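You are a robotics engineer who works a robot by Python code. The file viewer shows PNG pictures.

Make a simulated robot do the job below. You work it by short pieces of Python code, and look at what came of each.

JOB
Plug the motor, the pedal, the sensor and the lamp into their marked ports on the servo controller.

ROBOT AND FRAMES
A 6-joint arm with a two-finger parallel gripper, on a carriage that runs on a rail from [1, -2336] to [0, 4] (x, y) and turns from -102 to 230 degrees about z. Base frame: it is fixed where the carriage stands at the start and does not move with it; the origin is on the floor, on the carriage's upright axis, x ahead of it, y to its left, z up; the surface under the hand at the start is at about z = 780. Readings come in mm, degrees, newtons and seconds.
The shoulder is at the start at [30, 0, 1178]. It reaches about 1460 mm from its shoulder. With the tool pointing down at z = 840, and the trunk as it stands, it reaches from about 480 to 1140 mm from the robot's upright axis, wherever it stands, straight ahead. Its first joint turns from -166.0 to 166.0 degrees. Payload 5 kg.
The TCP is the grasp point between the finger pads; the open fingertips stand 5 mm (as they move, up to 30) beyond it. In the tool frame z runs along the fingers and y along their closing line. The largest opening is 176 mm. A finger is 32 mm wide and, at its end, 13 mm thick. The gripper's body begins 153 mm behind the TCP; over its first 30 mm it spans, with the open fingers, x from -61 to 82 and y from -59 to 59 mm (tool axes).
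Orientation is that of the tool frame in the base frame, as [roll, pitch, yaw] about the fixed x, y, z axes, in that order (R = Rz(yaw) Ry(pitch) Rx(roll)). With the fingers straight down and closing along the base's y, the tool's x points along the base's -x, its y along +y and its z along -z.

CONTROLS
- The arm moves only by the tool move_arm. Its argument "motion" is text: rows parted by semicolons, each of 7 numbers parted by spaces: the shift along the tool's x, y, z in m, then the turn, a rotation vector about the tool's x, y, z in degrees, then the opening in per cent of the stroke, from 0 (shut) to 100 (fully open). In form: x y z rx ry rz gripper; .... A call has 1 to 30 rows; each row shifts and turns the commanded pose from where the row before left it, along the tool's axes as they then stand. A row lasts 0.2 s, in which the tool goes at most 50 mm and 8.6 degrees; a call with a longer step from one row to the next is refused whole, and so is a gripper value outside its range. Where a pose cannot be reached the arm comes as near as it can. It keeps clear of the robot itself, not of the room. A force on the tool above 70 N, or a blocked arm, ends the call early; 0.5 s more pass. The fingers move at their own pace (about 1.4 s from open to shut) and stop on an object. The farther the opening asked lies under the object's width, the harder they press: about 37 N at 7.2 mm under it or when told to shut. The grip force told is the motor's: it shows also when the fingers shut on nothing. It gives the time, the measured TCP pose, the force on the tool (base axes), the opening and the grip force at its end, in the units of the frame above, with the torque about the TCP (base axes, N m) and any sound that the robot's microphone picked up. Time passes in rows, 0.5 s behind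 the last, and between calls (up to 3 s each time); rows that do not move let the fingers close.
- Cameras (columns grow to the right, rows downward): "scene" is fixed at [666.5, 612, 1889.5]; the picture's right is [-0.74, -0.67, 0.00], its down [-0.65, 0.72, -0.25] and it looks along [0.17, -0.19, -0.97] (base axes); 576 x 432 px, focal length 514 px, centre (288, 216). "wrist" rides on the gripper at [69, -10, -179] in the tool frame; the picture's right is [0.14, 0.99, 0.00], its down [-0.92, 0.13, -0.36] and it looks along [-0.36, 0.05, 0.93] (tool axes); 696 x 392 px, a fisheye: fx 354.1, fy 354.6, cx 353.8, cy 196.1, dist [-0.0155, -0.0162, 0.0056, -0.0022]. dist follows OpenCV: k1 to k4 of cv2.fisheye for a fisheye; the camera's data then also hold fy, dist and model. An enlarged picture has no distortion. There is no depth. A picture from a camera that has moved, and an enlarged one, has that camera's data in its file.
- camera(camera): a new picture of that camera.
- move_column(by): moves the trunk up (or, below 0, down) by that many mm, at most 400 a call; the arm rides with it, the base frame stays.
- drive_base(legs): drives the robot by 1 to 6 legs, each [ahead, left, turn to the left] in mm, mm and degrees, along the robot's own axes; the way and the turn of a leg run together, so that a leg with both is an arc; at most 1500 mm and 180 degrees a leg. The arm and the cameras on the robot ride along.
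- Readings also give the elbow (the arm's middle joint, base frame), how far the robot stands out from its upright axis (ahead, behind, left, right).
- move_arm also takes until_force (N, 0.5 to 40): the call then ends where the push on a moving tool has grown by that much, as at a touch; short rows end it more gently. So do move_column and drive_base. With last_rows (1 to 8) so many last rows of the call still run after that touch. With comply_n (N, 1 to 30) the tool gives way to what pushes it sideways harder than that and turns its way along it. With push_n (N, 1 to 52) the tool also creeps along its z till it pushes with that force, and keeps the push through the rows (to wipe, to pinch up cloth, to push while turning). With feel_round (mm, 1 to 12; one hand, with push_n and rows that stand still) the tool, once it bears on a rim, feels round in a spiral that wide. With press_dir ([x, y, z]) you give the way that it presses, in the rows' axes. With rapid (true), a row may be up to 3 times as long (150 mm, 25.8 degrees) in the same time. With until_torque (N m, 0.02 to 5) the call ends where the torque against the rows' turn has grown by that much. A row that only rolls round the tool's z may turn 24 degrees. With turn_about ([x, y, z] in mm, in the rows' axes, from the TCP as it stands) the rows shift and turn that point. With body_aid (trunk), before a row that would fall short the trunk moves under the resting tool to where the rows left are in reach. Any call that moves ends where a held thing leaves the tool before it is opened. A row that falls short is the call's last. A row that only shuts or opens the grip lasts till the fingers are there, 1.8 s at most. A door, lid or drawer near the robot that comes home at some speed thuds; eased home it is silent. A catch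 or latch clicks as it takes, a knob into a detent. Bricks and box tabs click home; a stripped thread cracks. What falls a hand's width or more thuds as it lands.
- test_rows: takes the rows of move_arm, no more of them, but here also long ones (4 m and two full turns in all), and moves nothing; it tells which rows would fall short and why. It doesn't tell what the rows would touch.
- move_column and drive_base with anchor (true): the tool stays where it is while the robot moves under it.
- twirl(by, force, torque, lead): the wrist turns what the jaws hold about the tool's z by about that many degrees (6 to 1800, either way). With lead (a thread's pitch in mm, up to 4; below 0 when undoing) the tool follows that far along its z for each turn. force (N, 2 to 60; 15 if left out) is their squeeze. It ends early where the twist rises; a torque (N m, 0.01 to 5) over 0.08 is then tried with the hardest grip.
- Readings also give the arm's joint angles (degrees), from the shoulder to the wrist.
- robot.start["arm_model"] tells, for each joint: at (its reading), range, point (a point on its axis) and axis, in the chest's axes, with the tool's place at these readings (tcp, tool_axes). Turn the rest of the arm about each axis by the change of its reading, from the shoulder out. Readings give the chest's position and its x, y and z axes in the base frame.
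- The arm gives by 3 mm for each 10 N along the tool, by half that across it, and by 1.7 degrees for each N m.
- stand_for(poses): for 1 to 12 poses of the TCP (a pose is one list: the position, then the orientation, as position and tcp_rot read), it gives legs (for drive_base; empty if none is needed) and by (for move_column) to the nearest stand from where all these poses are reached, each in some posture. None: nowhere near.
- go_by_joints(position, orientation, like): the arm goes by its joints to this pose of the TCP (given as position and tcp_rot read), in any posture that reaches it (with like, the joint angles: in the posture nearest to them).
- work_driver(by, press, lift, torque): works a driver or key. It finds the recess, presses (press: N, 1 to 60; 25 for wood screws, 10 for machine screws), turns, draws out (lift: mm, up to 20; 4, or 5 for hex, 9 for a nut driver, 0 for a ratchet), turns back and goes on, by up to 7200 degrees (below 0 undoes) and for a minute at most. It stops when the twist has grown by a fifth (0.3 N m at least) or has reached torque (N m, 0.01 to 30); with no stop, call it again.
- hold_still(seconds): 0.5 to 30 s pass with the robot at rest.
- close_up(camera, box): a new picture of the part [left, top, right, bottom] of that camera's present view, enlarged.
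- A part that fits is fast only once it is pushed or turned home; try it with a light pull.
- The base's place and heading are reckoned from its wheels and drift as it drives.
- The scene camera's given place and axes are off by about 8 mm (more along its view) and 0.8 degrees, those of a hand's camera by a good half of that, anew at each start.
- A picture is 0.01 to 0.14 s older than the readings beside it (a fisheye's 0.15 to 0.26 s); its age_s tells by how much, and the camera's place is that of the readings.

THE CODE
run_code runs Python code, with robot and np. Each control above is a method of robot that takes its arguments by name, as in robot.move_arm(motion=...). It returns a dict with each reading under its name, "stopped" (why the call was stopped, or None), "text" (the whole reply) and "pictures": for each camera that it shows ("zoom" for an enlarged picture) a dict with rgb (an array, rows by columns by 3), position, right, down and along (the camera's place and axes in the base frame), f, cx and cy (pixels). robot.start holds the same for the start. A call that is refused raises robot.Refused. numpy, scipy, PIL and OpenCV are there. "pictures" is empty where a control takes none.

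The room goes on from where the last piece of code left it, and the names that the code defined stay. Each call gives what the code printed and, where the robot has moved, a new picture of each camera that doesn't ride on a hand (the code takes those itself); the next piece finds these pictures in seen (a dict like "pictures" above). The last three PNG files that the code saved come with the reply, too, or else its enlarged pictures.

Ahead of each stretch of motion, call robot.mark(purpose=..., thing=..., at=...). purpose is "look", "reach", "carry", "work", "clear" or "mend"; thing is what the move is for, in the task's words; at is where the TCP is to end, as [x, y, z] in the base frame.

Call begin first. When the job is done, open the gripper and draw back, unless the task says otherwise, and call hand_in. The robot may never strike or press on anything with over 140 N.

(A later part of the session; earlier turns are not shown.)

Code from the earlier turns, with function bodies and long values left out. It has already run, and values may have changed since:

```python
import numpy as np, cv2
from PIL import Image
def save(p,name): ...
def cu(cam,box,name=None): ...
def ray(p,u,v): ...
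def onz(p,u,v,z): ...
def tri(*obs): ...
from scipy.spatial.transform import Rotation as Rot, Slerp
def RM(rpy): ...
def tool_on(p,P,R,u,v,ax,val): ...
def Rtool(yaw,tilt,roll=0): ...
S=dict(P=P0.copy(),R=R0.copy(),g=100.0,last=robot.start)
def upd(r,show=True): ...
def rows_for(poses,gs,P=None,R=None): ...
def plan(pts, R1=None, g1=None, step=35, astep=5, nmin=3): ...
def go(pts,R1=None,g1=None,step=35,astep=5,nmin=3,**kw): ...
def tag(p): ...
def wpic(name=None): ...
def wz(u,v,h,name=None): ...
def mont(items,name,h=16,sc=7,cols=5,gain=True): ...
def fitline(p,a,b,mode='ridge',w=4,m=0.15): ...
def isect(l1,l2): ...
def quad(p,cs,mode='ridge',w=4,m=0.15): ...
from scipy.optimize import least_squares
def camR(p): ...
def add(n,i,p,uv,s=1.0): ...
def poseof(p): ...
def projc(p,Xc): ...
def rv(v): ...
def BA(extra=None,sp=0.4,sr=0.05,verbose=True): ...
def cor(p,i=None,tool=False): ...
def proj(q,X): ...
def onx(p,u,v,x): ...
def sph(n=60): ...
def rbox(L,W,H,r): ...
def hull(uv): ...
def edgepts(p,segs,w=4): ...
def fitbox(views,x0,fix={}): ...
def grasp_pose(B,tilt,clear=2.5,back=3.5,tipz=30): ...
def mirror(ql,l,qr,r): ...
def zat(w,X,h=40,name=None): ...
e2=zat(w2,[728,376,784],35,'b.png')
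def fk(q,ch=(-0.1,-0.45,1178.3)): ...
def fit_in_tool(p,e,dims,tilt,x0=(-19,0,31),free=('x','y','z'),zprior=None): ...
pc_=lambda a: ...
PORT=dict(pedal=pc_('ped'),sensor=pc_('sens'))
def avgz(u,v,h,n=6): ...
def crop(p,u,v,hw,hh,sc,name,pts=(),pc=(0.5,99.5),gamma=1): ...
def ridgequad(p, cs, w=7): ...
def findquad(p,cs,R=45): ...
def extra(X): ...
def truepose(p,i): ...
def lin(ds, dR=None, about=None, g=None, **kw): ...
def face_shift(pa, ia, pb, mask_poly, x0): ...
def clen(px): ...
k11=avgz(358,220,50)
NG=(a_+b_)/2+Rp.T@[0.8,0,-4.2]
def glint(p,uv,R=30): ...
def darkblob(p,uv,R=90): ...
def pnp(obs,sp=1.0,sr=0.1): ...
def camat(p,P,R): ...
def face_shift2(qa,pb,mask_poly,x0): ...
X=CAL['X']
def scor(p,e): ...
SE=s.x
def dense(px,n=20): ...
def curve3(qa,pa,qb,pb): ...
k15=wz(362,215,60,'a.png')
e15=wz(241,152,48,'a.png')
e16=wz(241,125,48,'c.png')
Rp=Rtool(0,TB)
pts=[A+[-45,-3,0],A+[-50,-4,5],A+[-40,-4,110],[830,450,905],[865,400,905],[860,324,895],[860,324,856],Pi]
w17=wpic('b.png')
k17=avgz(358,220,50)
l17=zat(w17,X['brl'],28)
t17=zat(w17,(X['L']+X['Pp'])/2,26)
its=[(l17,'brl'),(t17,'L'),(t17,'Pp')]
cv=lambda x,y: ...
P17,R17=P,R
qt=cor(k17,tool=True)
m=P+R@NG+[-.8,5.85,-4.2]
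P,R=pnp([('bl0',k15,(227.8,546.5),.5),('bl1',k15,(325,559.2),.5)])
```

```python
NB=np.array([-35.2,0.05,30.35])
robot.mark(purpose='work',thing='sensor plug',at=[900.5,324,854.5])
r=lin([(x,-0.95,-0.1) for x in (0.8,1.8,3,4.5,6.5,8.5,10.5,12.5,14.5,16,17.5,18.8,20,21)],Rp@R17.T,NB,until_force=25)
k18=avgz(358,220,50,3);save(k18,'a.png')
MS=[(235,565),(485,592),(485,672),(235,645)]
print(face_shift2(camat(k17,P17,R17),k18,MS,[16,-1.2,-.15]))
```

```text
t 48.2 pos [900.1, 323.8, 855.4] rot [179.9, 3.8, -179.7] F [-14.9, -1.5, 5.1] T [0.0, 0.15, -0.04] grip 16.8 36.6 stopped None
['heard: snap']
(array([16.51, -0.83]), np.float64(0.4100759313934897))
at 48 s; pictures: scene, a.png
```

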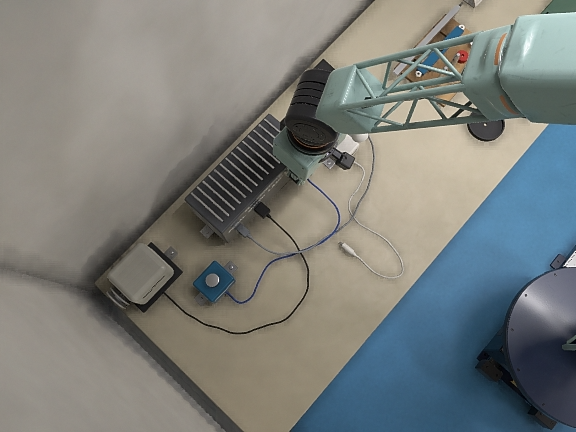

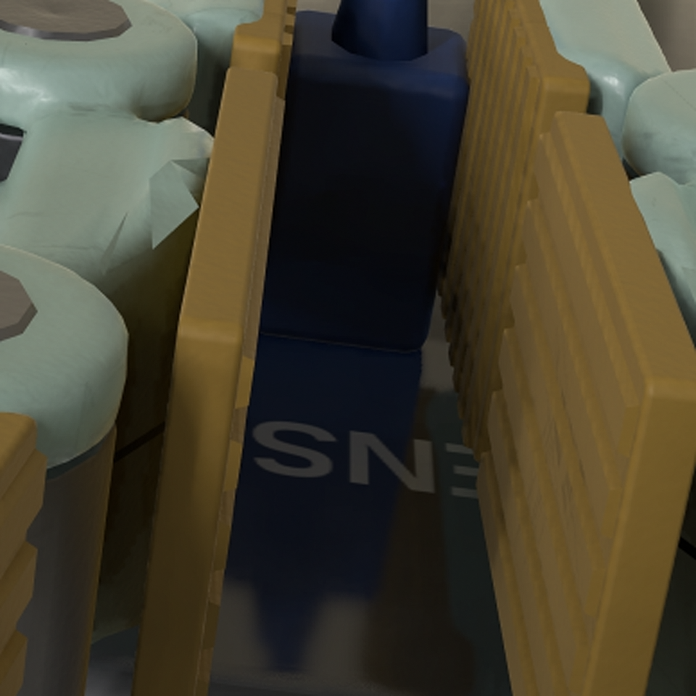

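```python
robot.mark(purpose='work',thing='sensor plug',at=[899.8,324,855])
r=lin([(-x,0,0) for x in (1.5,3,4.5,5.7,6.6)],None,NB,until_force=20)
k19=avgz(358,220,50,3);print(face_shift2(camat(k17,P17,R17),k19,MS,[16,-1.2,-.15]))
s19=cu('scene',[300,195,420,290],'a.png')
th=np.linspace(0,2*np.pi,72,endpoint=False)
def cyl(L,D): return np.array([[x,r*np.cos(t),r*np.sin(t)] for x,r in ((0,D/2),(-L+1,D/2),(-L,D/2-1)) for t in th])
def fitcyl(views,x0,fix={}):
    free=[k for k in x0 if k not in fix]
    def mk(x): d=dict(x0);d.update(fix);d.update(zip(free,x));return d
    def res(x):
        d=mk(x);W=cyl(d['L'],d['D'])@RM([0,d.get('pitch',0),d['yaw']]).T+[d['x'],d['y'],d['z']];r=[]
        for q,e in views:
            _,eq=hull(proj(q,W));r.append((e@eq[:,:2].T+eq[:,2]).max(1))
        return np.concatenate(r)
    s=least_squares(res,[x0[k] for k in free]);print('res',s.fun.round(1));return {k:round(float(v),2) for k,v in mk(s.x).items()}
ew15=np.r_[edgepts(e15,[((305,285),(319,525)),((447,280),(455,520))]),[(385,552.5),(345,548),(430,547),(316,252),(433,251)]]
ew16=np.r_[edgepts(e16,[((297,310),(316,565)),((441,305),(454,570))]),[(385,594.5),(345,591),(430,589),(310,283),(428,285)]]
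ew2=np.r_[edgepts(e2,[((285,225),(354,445)),((437,210),(496,425))]),[(405,467),(470,457),(372,463),(417,187)]]
P15,R15=pnp([('bl0',k15,(227.8,546.5),.5),('bl1',k15,(325,559.2),.5)])
x0=dict(x=737,y=376,z=783.5,yaw=1,L=28,D=13,pitch=0)
print(fitcyl([(camat(e15,P15,R15),ew15),(cor(e2,2),ew2)],x0))
WH=fitcyl([(camat(e15,P15,R15),ew15),(cor(e16),ew16)],x0,dict(z=783.6,pitch=0));print(WH)
print(fitcyl([(camat(e15,P15,R15),ew15)],x0,dict(z=783.6,pitch=0)),fitcyl([(cor(e16),ew16)],x0,dict(z=783.6,pitch=0)))
q=cor(e16);print('nose',[onz(q,*uv,783.6) for uv in [(360,620),(418,620),(390,663)]])
crop(s19,*proj(scor(s19,SE),[725,376,783.6]),70,70,4,'b.png',proj(scor(s19,SE),cyl(WH['L'],WH['D'])[::6]@RM([0,0,WH['yaw']]).T+[WH['x'],WH['y'],WH['z']]))
```

```text
t 49.5 pos [899.8, 323.8, 855.0] rot [179.8, 4.4, -179.8] F [1.3, -2.5, 0.0] T [-0.07, -0.02, -0.07] grip 16.8 36.1 stopped None
(array([16.23, -0.87]), np.float64(0.3843326695079153))
pnp [ 0.74  0.1   0.16 -0.01 -0.    0.02] res [ 0.3  0.7 -0.3 -0.7]
res [ 1.3 -0.3  0.   0.1 -0.7 -2.1 -1.3 -0.2  1.  -0.2 -0.1  0.7 -0.9  2.4  2.3 -0.4 -1.1]
{'x': 736.36, 'y': 376.25, 'z': 784.46, 'yaw': 3.5, 'L': 28.41, 'D': 13.04, 'pitch': -6.9}
res [-5.9 -6.1  5.3  5.6 -2.  -3.3  0.9 -2.6  5.9  6.1  5.8 -6.9 -6.3  1.4  2.7  0.2  1.9 -3.6]
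{'x': 736.14, 'y': 375.41, 'z': 783.6, 'yaw': 1.37, 'L': 28.27, 'D': 13.08, 'pitch': 0.0}
res [ 0.4  0.1 -0.4 -0.1 -0.4 -0.1  0.6 -0.5  0.6]
res [ 0.2  0.1 -0.5 -0.1 -0.1 -0.1  0.2 -0.7  0.9]
{'x': 735.88, 'y': 376.0, 'z': 783.6, 'yaw': 1.41, 'L': 28.29, 'D': 13.04, 'pitch': 0.0} {'x': 736.37, 'y': 374.82, 'z': 783.6, 'yaw': 1.37, 'L': 28.29, 'D': 13.03, 'pitch': 0.0}
nose [array([741.73, 372.  , 783.6 ]), array([741.09, 377.85, 783.6 ]), array([746.09, 374.86, 783.6 ])]
at 50 s; pictures: scene, a.png, b.png
```

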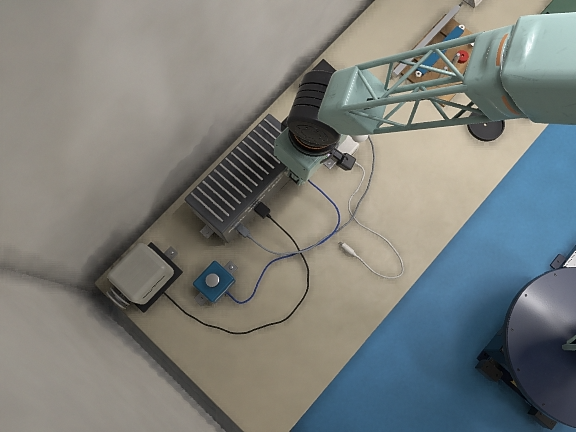

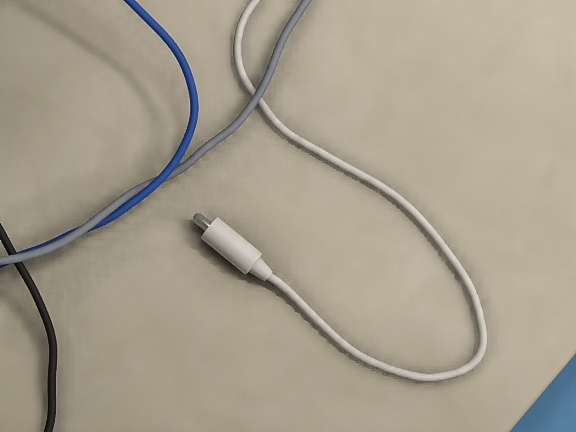

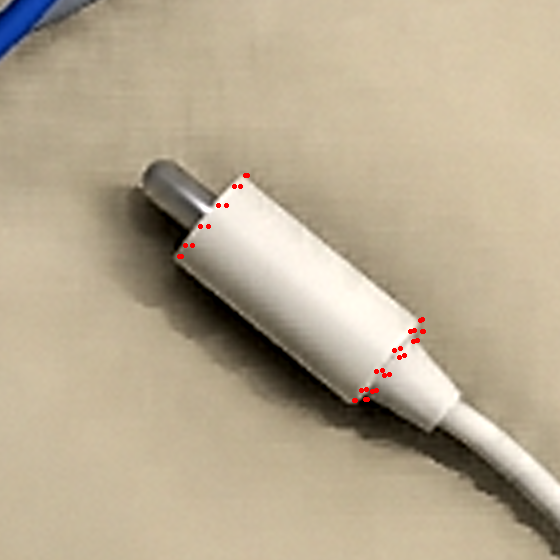

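```python
r=lin([(-1.1,0,0)],None,NB)
k19=avgz(358,220,50,3);fs=face_shift2(camat(k17,P17,R17),k19,MS,[16,-1.2,-.15]);print(fs)
assert fs[0][0]>15.7 and r['contact_force'][0]>2.5
robot.mark(purpose='clear',thing='sensor plug',at=[885,324,905])
upd(robot.move_arm(motion='0 0 0 0 0 0 16'));S['g']=16
WH.update(x=736,y=376,yaw=1.4)
Pg,Rg=grasp_pose(WH,3,clear=2,back=4.5);print(Pg)
robot.mark(purpose='reach',thing='lamp plug',at=Pg.tolist())
go([S['P']+[-10,0,60],S['P']+[-50,0,65],Pg+[0,0,110],Pg+[-2,0,55],Pg],Rg,16,step=27)
w20=wpic('b.png');k20=wz(362,190,60,'a.png')
print(poseof(k20)[0],Rot.from_matrix(poseof(k20)[1]).as_euler('xyz',degrees=True),fk(k20['q']))
```

```text
t 49.8 pos [899.8, 323.8, 855.0] rot [179.9, 4.5, -179.8] F [4.8, -0.9, -1.4] T [0.0, -0.16, -0.06] grip 16.8 36.9 stopped None
(array([16.18, -0.84]), np.float64(0.38196945822002853))
t 51.0 pos [899.6, 323.7, 854.9] rot [180.0, 4.7, -179.8] F [-0.1, -0.5, -0.2] T [-0.01, 0.02, 0.02] grip 27.9 0.1 stopped None
[713.96 375.46 809.7 ]
t 54.7 pos [711.6, 377.5, 813.1] rot [179.9, 2.7, -178.8] F [0.3, 0.6, -0.1] T [0.0, -0.01, 0.01] grip 27.9 0.0 stopped None
[711.84 377.19 811.75] [ 179.81    2.75 -178.86] (array([711.75, 376.85, 811.63]), array([ 179.96,    2.75, -178.77]))
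at 55 s; pictures: scene, b.png, a.png
```

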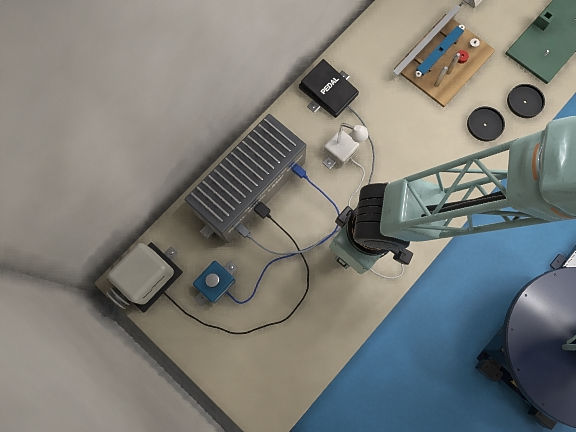

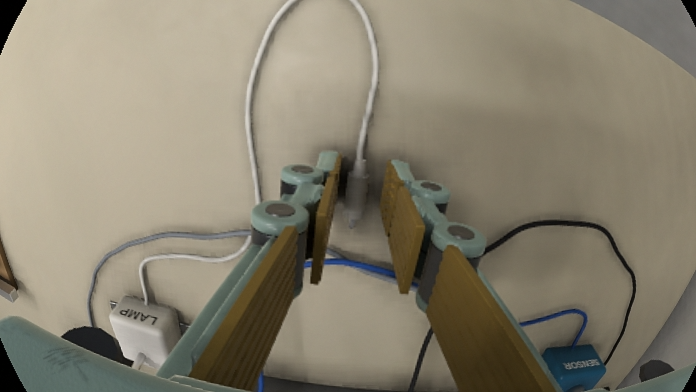

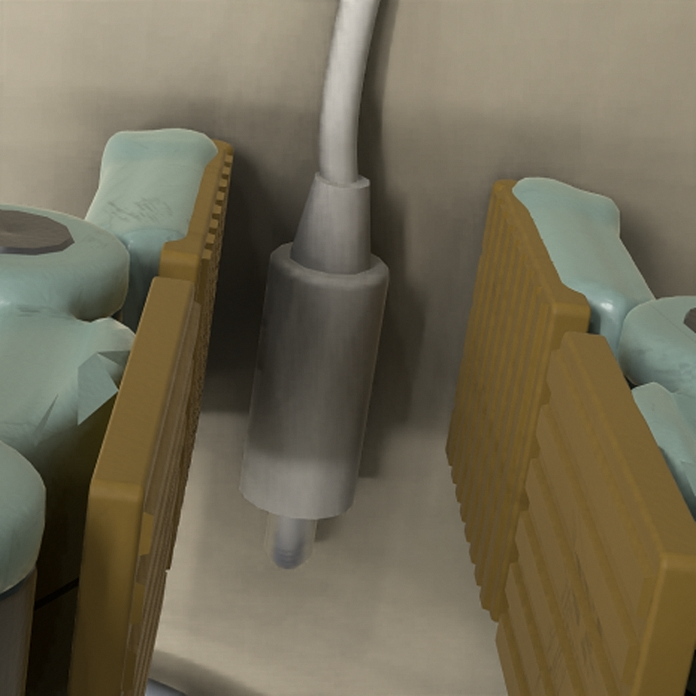

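```python
ew20=np.r_[edgepts(k20,[((268,275),(241,480)),((386,290),(354,495))]),[(290,519.5),(335,516),(258,509),(281,245),(380,259)]]
qq=camat(k20,np.zeros(3),Rtool(0,2.75))
x0=dict(x=24,y=-2,z=-29,yaw=0,L=28.3,D=13.04,pitch=0)
print(fitcyl([(qq,ew20)],x0,dict(L=28.3,D=13.04,pitch=0)))
print(fitcyl([(qq,ew20)],x0,dict(z=-28.7,pitch=0)))
```

```text
res [-0.8 -0.6 -0.3 -0.2  0.8 -1.   0.4  0.5 -0. ]
{'x': 23.75, 'y': -2.01, 'z': -26.24, 'yaw': 0.41, 'L': 28.3, 'D': 13.04, 'pitch': 0.0}
res [-0.2 -0.1  0.2  0.3  0.7 -1.   0.3  0.3 -0.2]
{'x': 25.04, 'y': -1.86, 'z': -28.7, 'yaw': 0.41, 'L': 28.78, 'D': 13.09, 'pitch': 0.0}
at 55 s; pictures: none, as the robot has not moved
```

```python
robot.mark(purpose='reach',thing='lamp plug',at=[713.3,375.4,810])
r=lin([(1,-1.2,-1.3),(1.5,-1.8,-2),(1.5,-1.8,-2),(1.5,-1.8,-2)],rv([0,0,.3]),g=[16,16,0,0])
k21=avgz(362,190,60,3);save(k21,'a.png')
print(poseof(k21)[0],Rot.from_matrix(poseof(k21)[1]).as_euler('xyz',degrees=True),fk(k21['q']))
```

```text
t 56.2 pos [713.7, 376.2, 809.4] rot [179.9, 2.7, -178.3] F [-1.1, -0.1, -0.3] T [-0.03, -0.01, -0.03] grip 12.7 36.3 stopped None
['mean force: [0.2, -0.36, 0.08]']
[712.64 376.55 809.17] [ 179.81    2.68 -178.3 ] (array([713.9 , 375.47, 810.72]), array([ 179.87,    2.8 , -178.36]))
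at 56 s; pictures: scene, a.png
```

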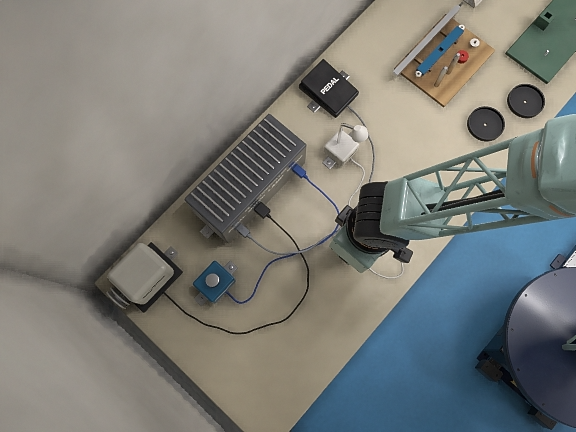

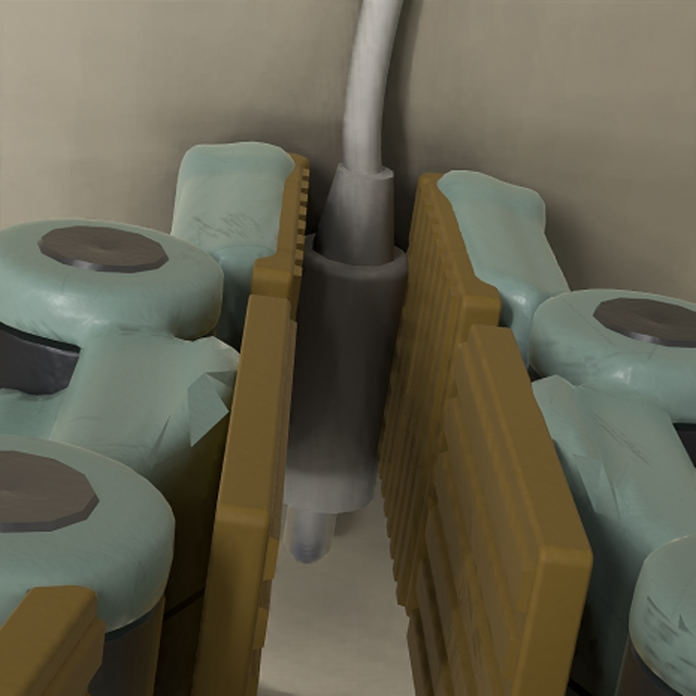

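```python
TW=2.72;Rp=Rtool(0,TW);qq=camat(k21,np.zeros(3),Rp)
print([onz(qq,*uv,-26.3) for uv in [(309,563),(286,535),(333,540)]],onz(qq,318,513.5,-26.3+6.5))
HW=Rp.T@np.array([onz(qq,318,513.5,-26.3+6.5)[0],0.1,-26.3]);NW=HW+Rp.T@[9.3,0,0];print(HW,NW)
PORT['lamp']=np.array([926.0,384.22,826.9])
Pi=PORT['lamp']-[5.5,0,0]-Rp@NW;print(Pi)
robot.mark(purpose='carry',thing='lamp plug',at=Pi.tolist())
A=S['P'].copy();pts=[A+[-3,0,90],A+[20,0,100],[840,384,915],[855,384,858],Pi]
poses,gs=plan(pts,Rp,0,step=22);print(np.array([p for p,_ in poses]).round(0).tolist())
go(pts,Rp,0,step=22)
w22=wpic('b.png');k22=avgz(358,220,45);save(k22,'a.png')
print(poseof(k22)[0],Rot.from_matrix(poseof(k22)[1]).as_euler('xyz',degrees=True),fk(k22['q']))
```

```text
[array([ 32.48,   0.68, -26.3 ]), array([ 29.28,  -2.39, -26.3 ]), array([ 29.16,   2.96, -26.3 ])] [ 22.71   0.32 -19.8 ]
[-21.43   0.1   27.35] [-30.72   0.1   27.79]
[888.49 384.12 853.2 ]
[[714.0, 376.0, 812.0], [714.0, 376.0, 819.0], [714.0, 376.0, 830.0], [715.0, 376.0, 844.0], [719.0, 376.0, 861.0], [727.0, 377.0, 877.0], [744.0, 378.0, 890.0], [764.0, 379.0, 896.0], [786.0, 380.0, 897.0], [807.0, 381.0, 893.0], [827.0, 382.0, 887.0], [844.0, 383.0, 878.0], [858.0, 384.0, 869.0], [870.0, 384.0, 861.0], [879.0, 384.0, 856.0], [886.0, 384.0, 854.0], [888.0, 384.0, 853.0]]
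t 60.1 pos [887.1, 382.0, 853.5] rot [180.0, 2.5, 179.6] F [0.7, -0.2, 0.0] T [-0.04, -0.03, 0.0] grip 12.7 36.6 stopped None
[887.64 382.88 853.82] [179.92   2.59 179.61] (array([888.43, 381.77, 853.64]), array([-179.95,    2.58,  179.65]))
at 60 s; pictures: scene, b.png, a.png
```

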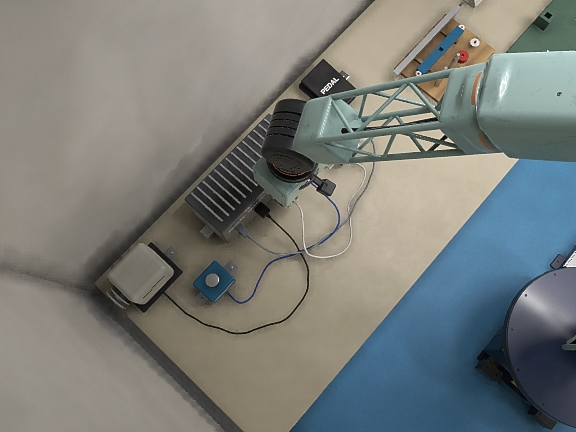

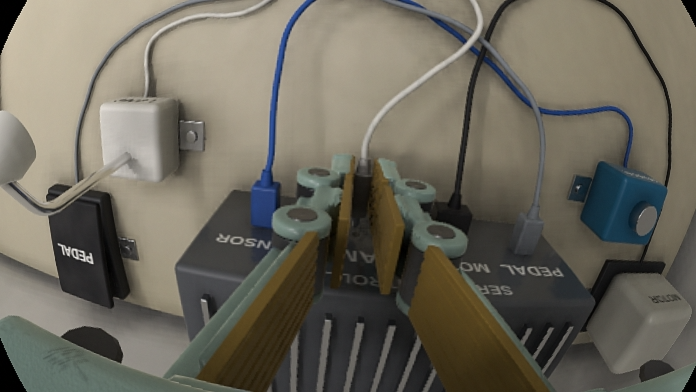

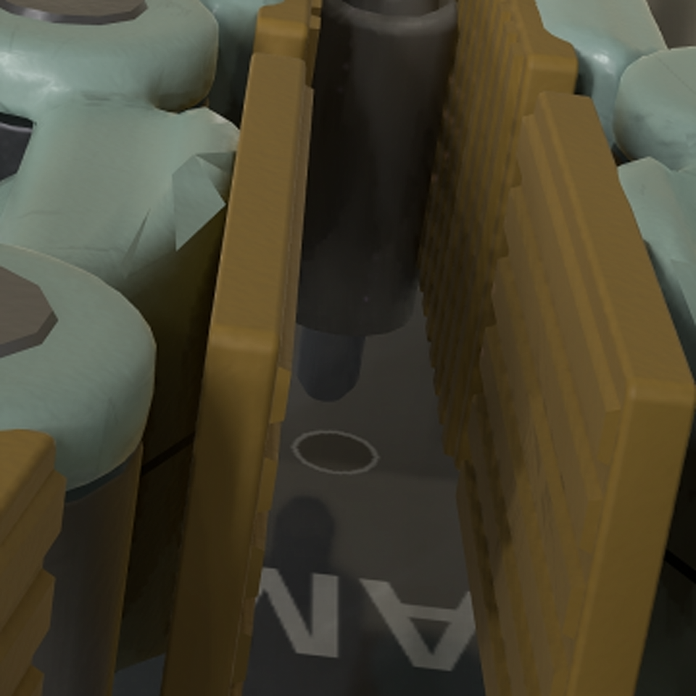

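```python
crop(k22,325,450,70,90,4.5,'a.png',[(326,402),(305,495),(335,452)],pc=(1,80))
c22=zat(w22,X['brs0'],30);gl=glint(c22,proj(cor(c22),X['brs1']));mont([(c22,*gl)],'b.png',h=40,sc=3)
P22,R22=pnp([(PORT['lamp'],k22,(335,452),.4),('brs1',c22,gl,1.5)]);print(P22,Rot.from_matrix(R22).as_euler('xyz',degrees=True))
print('by grasp height',PORT['lamp']-(P22+R22@NW))
q=camat(k22,P22,R22);print('by mirror',PORT['lamp']-onx(q,315.5,449.2,926.0))
print('slip',onz(cor(k21,tool=True),309,563,28),onz(cor(k22,tool=True),326,402,28))
```

```text
pnp [ 1.37 -0.27 -1.56 -0.11 -0.02  0.02] res [ 0.1  0.1 -0.5 -0.2]
[889.   382.61 852.26] [-179.97    2.61  179.64]
by grasp height [5.04 1.73 1.  ]
by mirror [0.   1.74 0.09]
slip [-31.29   0.7   28.  ] [-31.51   0.46  28.  ]
at 60 s; pictures: a.png, b.png
```

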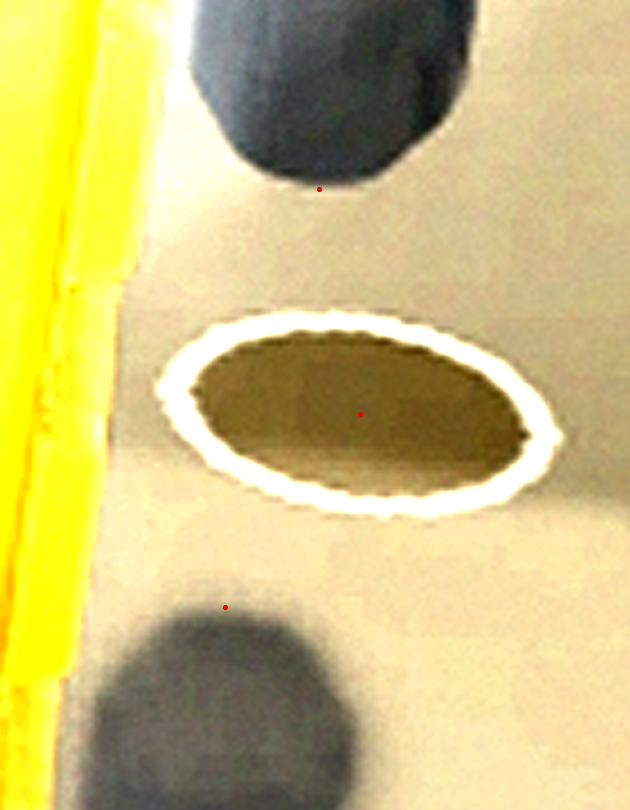

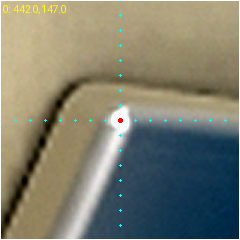

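```python
robot.mark(purpose='work',thing='lamp plug',at=[903.3,384.2,853.3])
r=lin([(x,1.55,0.35) for x in (0.8,1.8,3,4.3,5.8,7.5,9.5,11.5,13,14.5,16,17.3,18.5,19.6)],Rp@R22.T,NW,until_force=25)
k23=avgz(358,220,45,3);save(k23,'a.png')
ML=[(268,558),(465,580),(465,680),(262,658)]
print(face_shift2(camat(k22,P22,R22),k23,ML,[15,1.7,.2]))
```

```text
t 63.1 pos [903.6, 384.8, 853.9] rot [-179.7, 1.9, -179.9] F [-15.9, -2.7, 4.6] T [-0.04, 0.3, -0.06] grip 12.7 36.1 stopped None
['heard: snap']
(array([15.45,  1.77]), np.float64(0.7719157454665714))
at 63 s; pictures: scene, a.png
```

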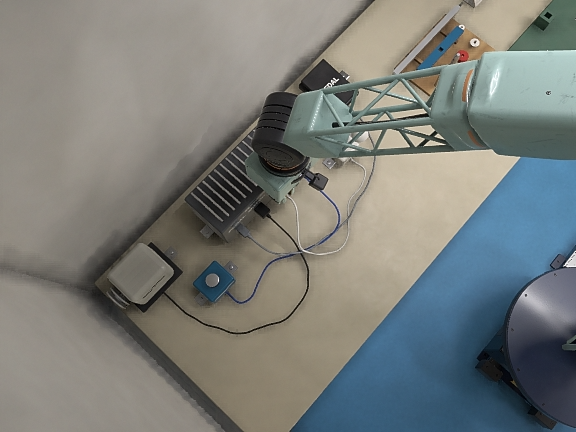

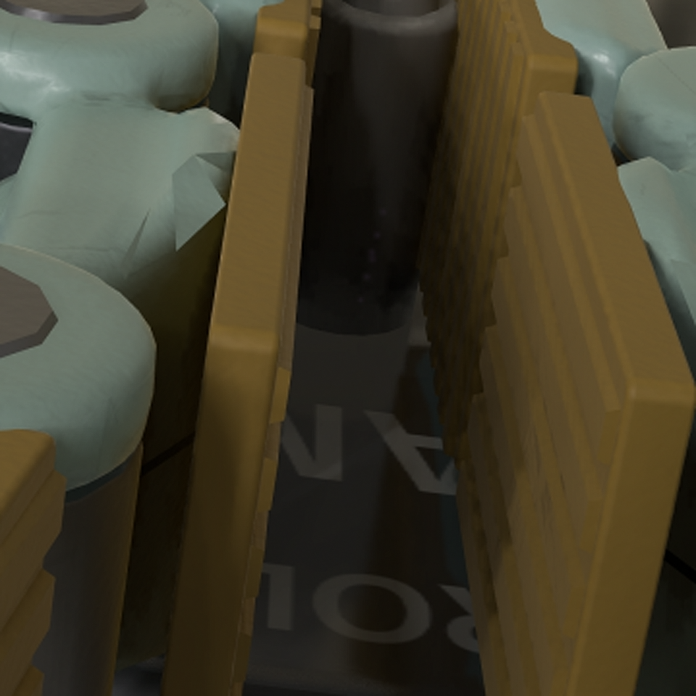

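```python
robot.mark(purpose='work',thing='lamp plug',at=[903,384.5,853.5])
r=lin([(-x,0,0) for x in (1.5,3,4.5,5.8,6.9)],None,NW,until_force=21)
k24=avgz(358,220,45,3);print(face_shift2(camat(k22,P22,R22),k24,ML,[15,1.7,.2]))
```

```text
t 64.3 pos [903.2, 384.7, 853.5] rot [180.0, 2.9, -179.9] F [4.1, -0.3, 2.0] T [0.02, -0.1, -0.03] grip 12.7 36.7 stopped None
(array([15.11,  1.7 ]), np.float64(0.7278356310461729))
at 64 s; pictures: scene, 205_zoom.png, 206_zoom.png, 207_zoom.png
```

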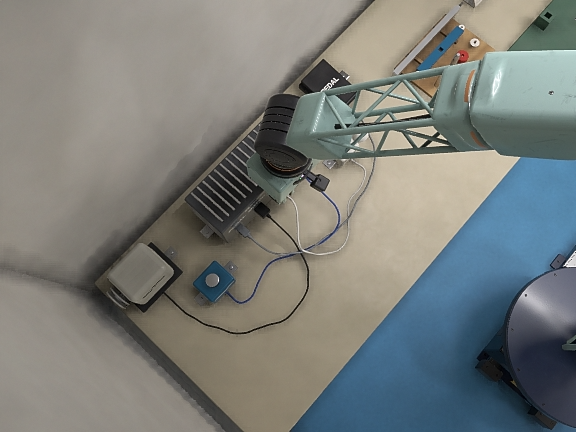

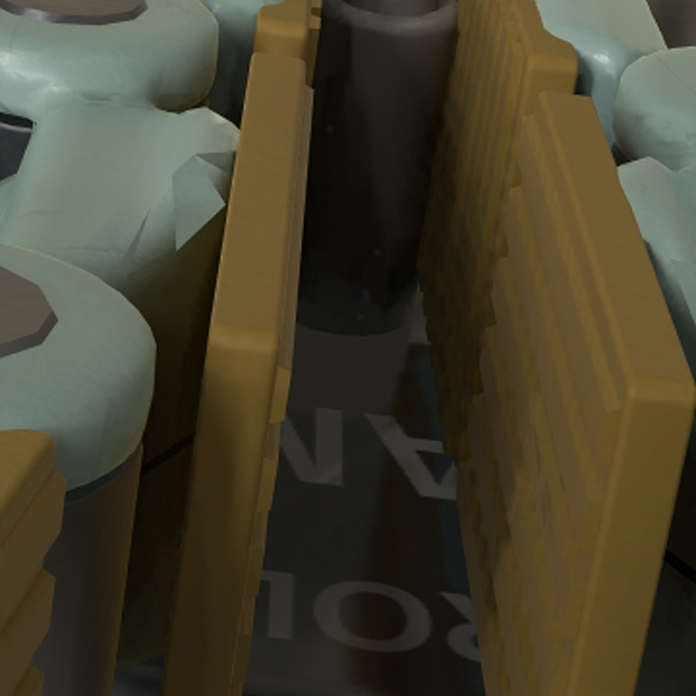

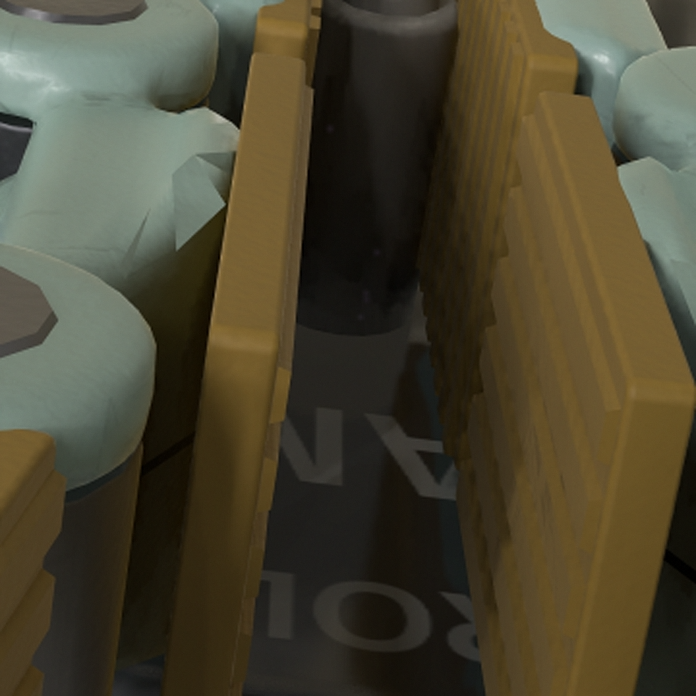

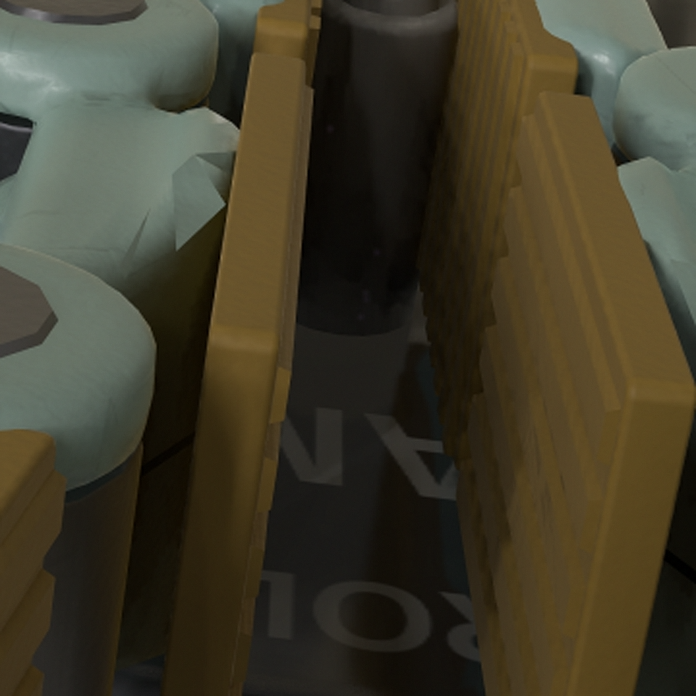

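```python
Pe=np.array([835,384,1010.])
robot.mark(purpose='clear',thing='lamp plug',at=Pe.tolist())
upd(robot.move_arm(motion='0 0 0 0 0 0 16'));S['g']=16
poses,_=plan([S['P']+[-8,0,85],Pe],Rtool(0,0),16,step=22)
gs=[16+84*float(np.clip((p[2]-900)/(1010-900),0,1)) for p,_ in poses]
upd(robot.move_arm(motion=rows_for(poses,gs)));S['g']=gs[-1]
w25=wpic('a.png');z25=zat(w25,[915,414,827],85,'b.png');s25=cu('scene',[215,140,335,255],'c.png')
```

```text
t 65.1 pos [902.7, 384.5, 853.1] rot [180.0, 2.9, -179.9] F [-0.1, 0.1, 0.2] T [-0.02, 0.02, -0.03] grip 28.4 0.1 stopped None
t 67.9 pos [833.6, 383.4, 1011.2] rot [180.0, -0.1, 179.9] F [0.1, 0.3, 0.2] T [0.01, -0.04, 0.04] grip 175.6 0.1 stopped None
at 68 s; pictures: scene, a.png, b.png, c.png
```

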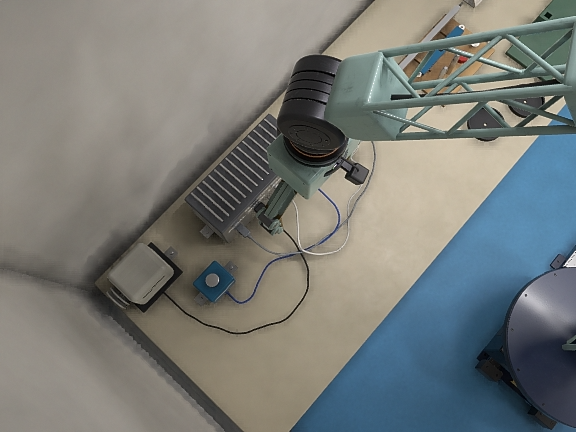

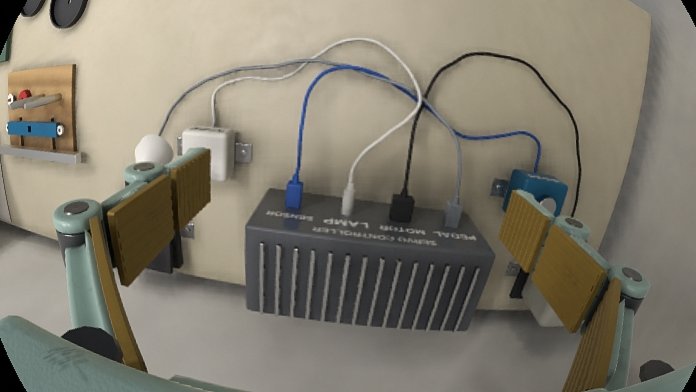

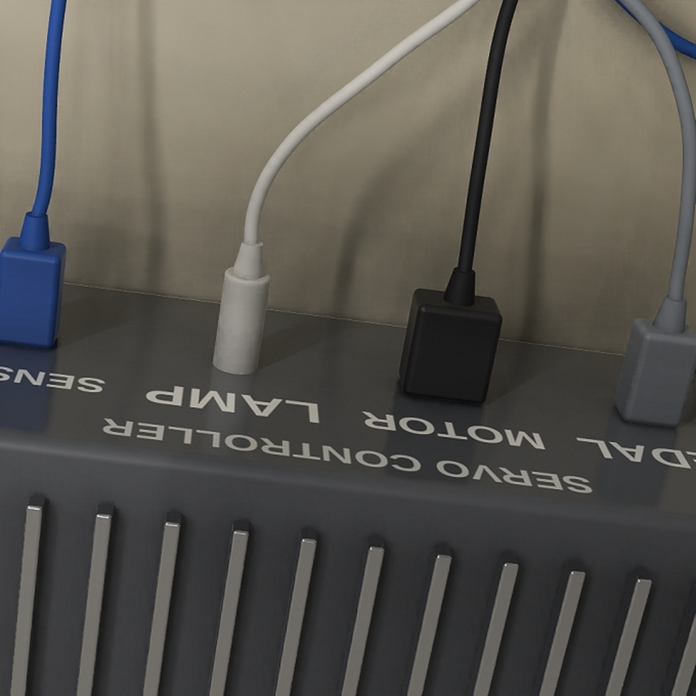

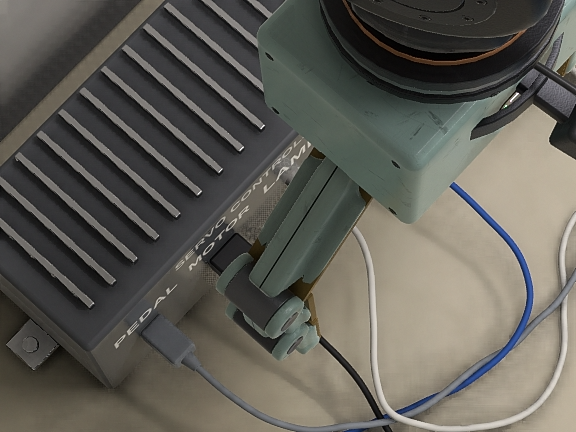

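```python
ims=[]
for n in ('sensor','lamp','motor','pedal'):
    p=zat(w25,PORT[n]-[8,0,0],25);u,v=proj(cor(p),PORT[n]-[8,0,0]).astype(int);ims.append(p['rgb'][v-170:v+170,u-150:u+150])
Image.fromarray(np.clip(np.hstack(ims)*1.5,0,255).astype(np.uint8)).save('a.png')
```

```text
at 68 s; pictures: a.png
```

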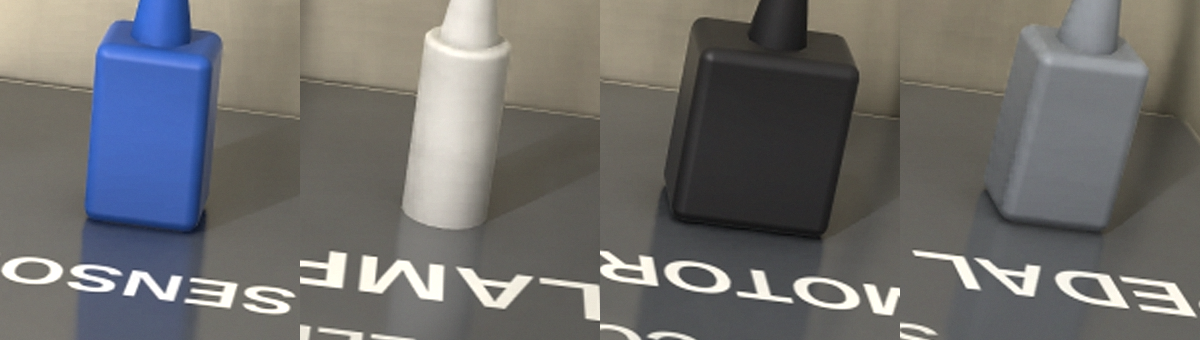

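Request:
hand_in()

```text
Handed in.
```

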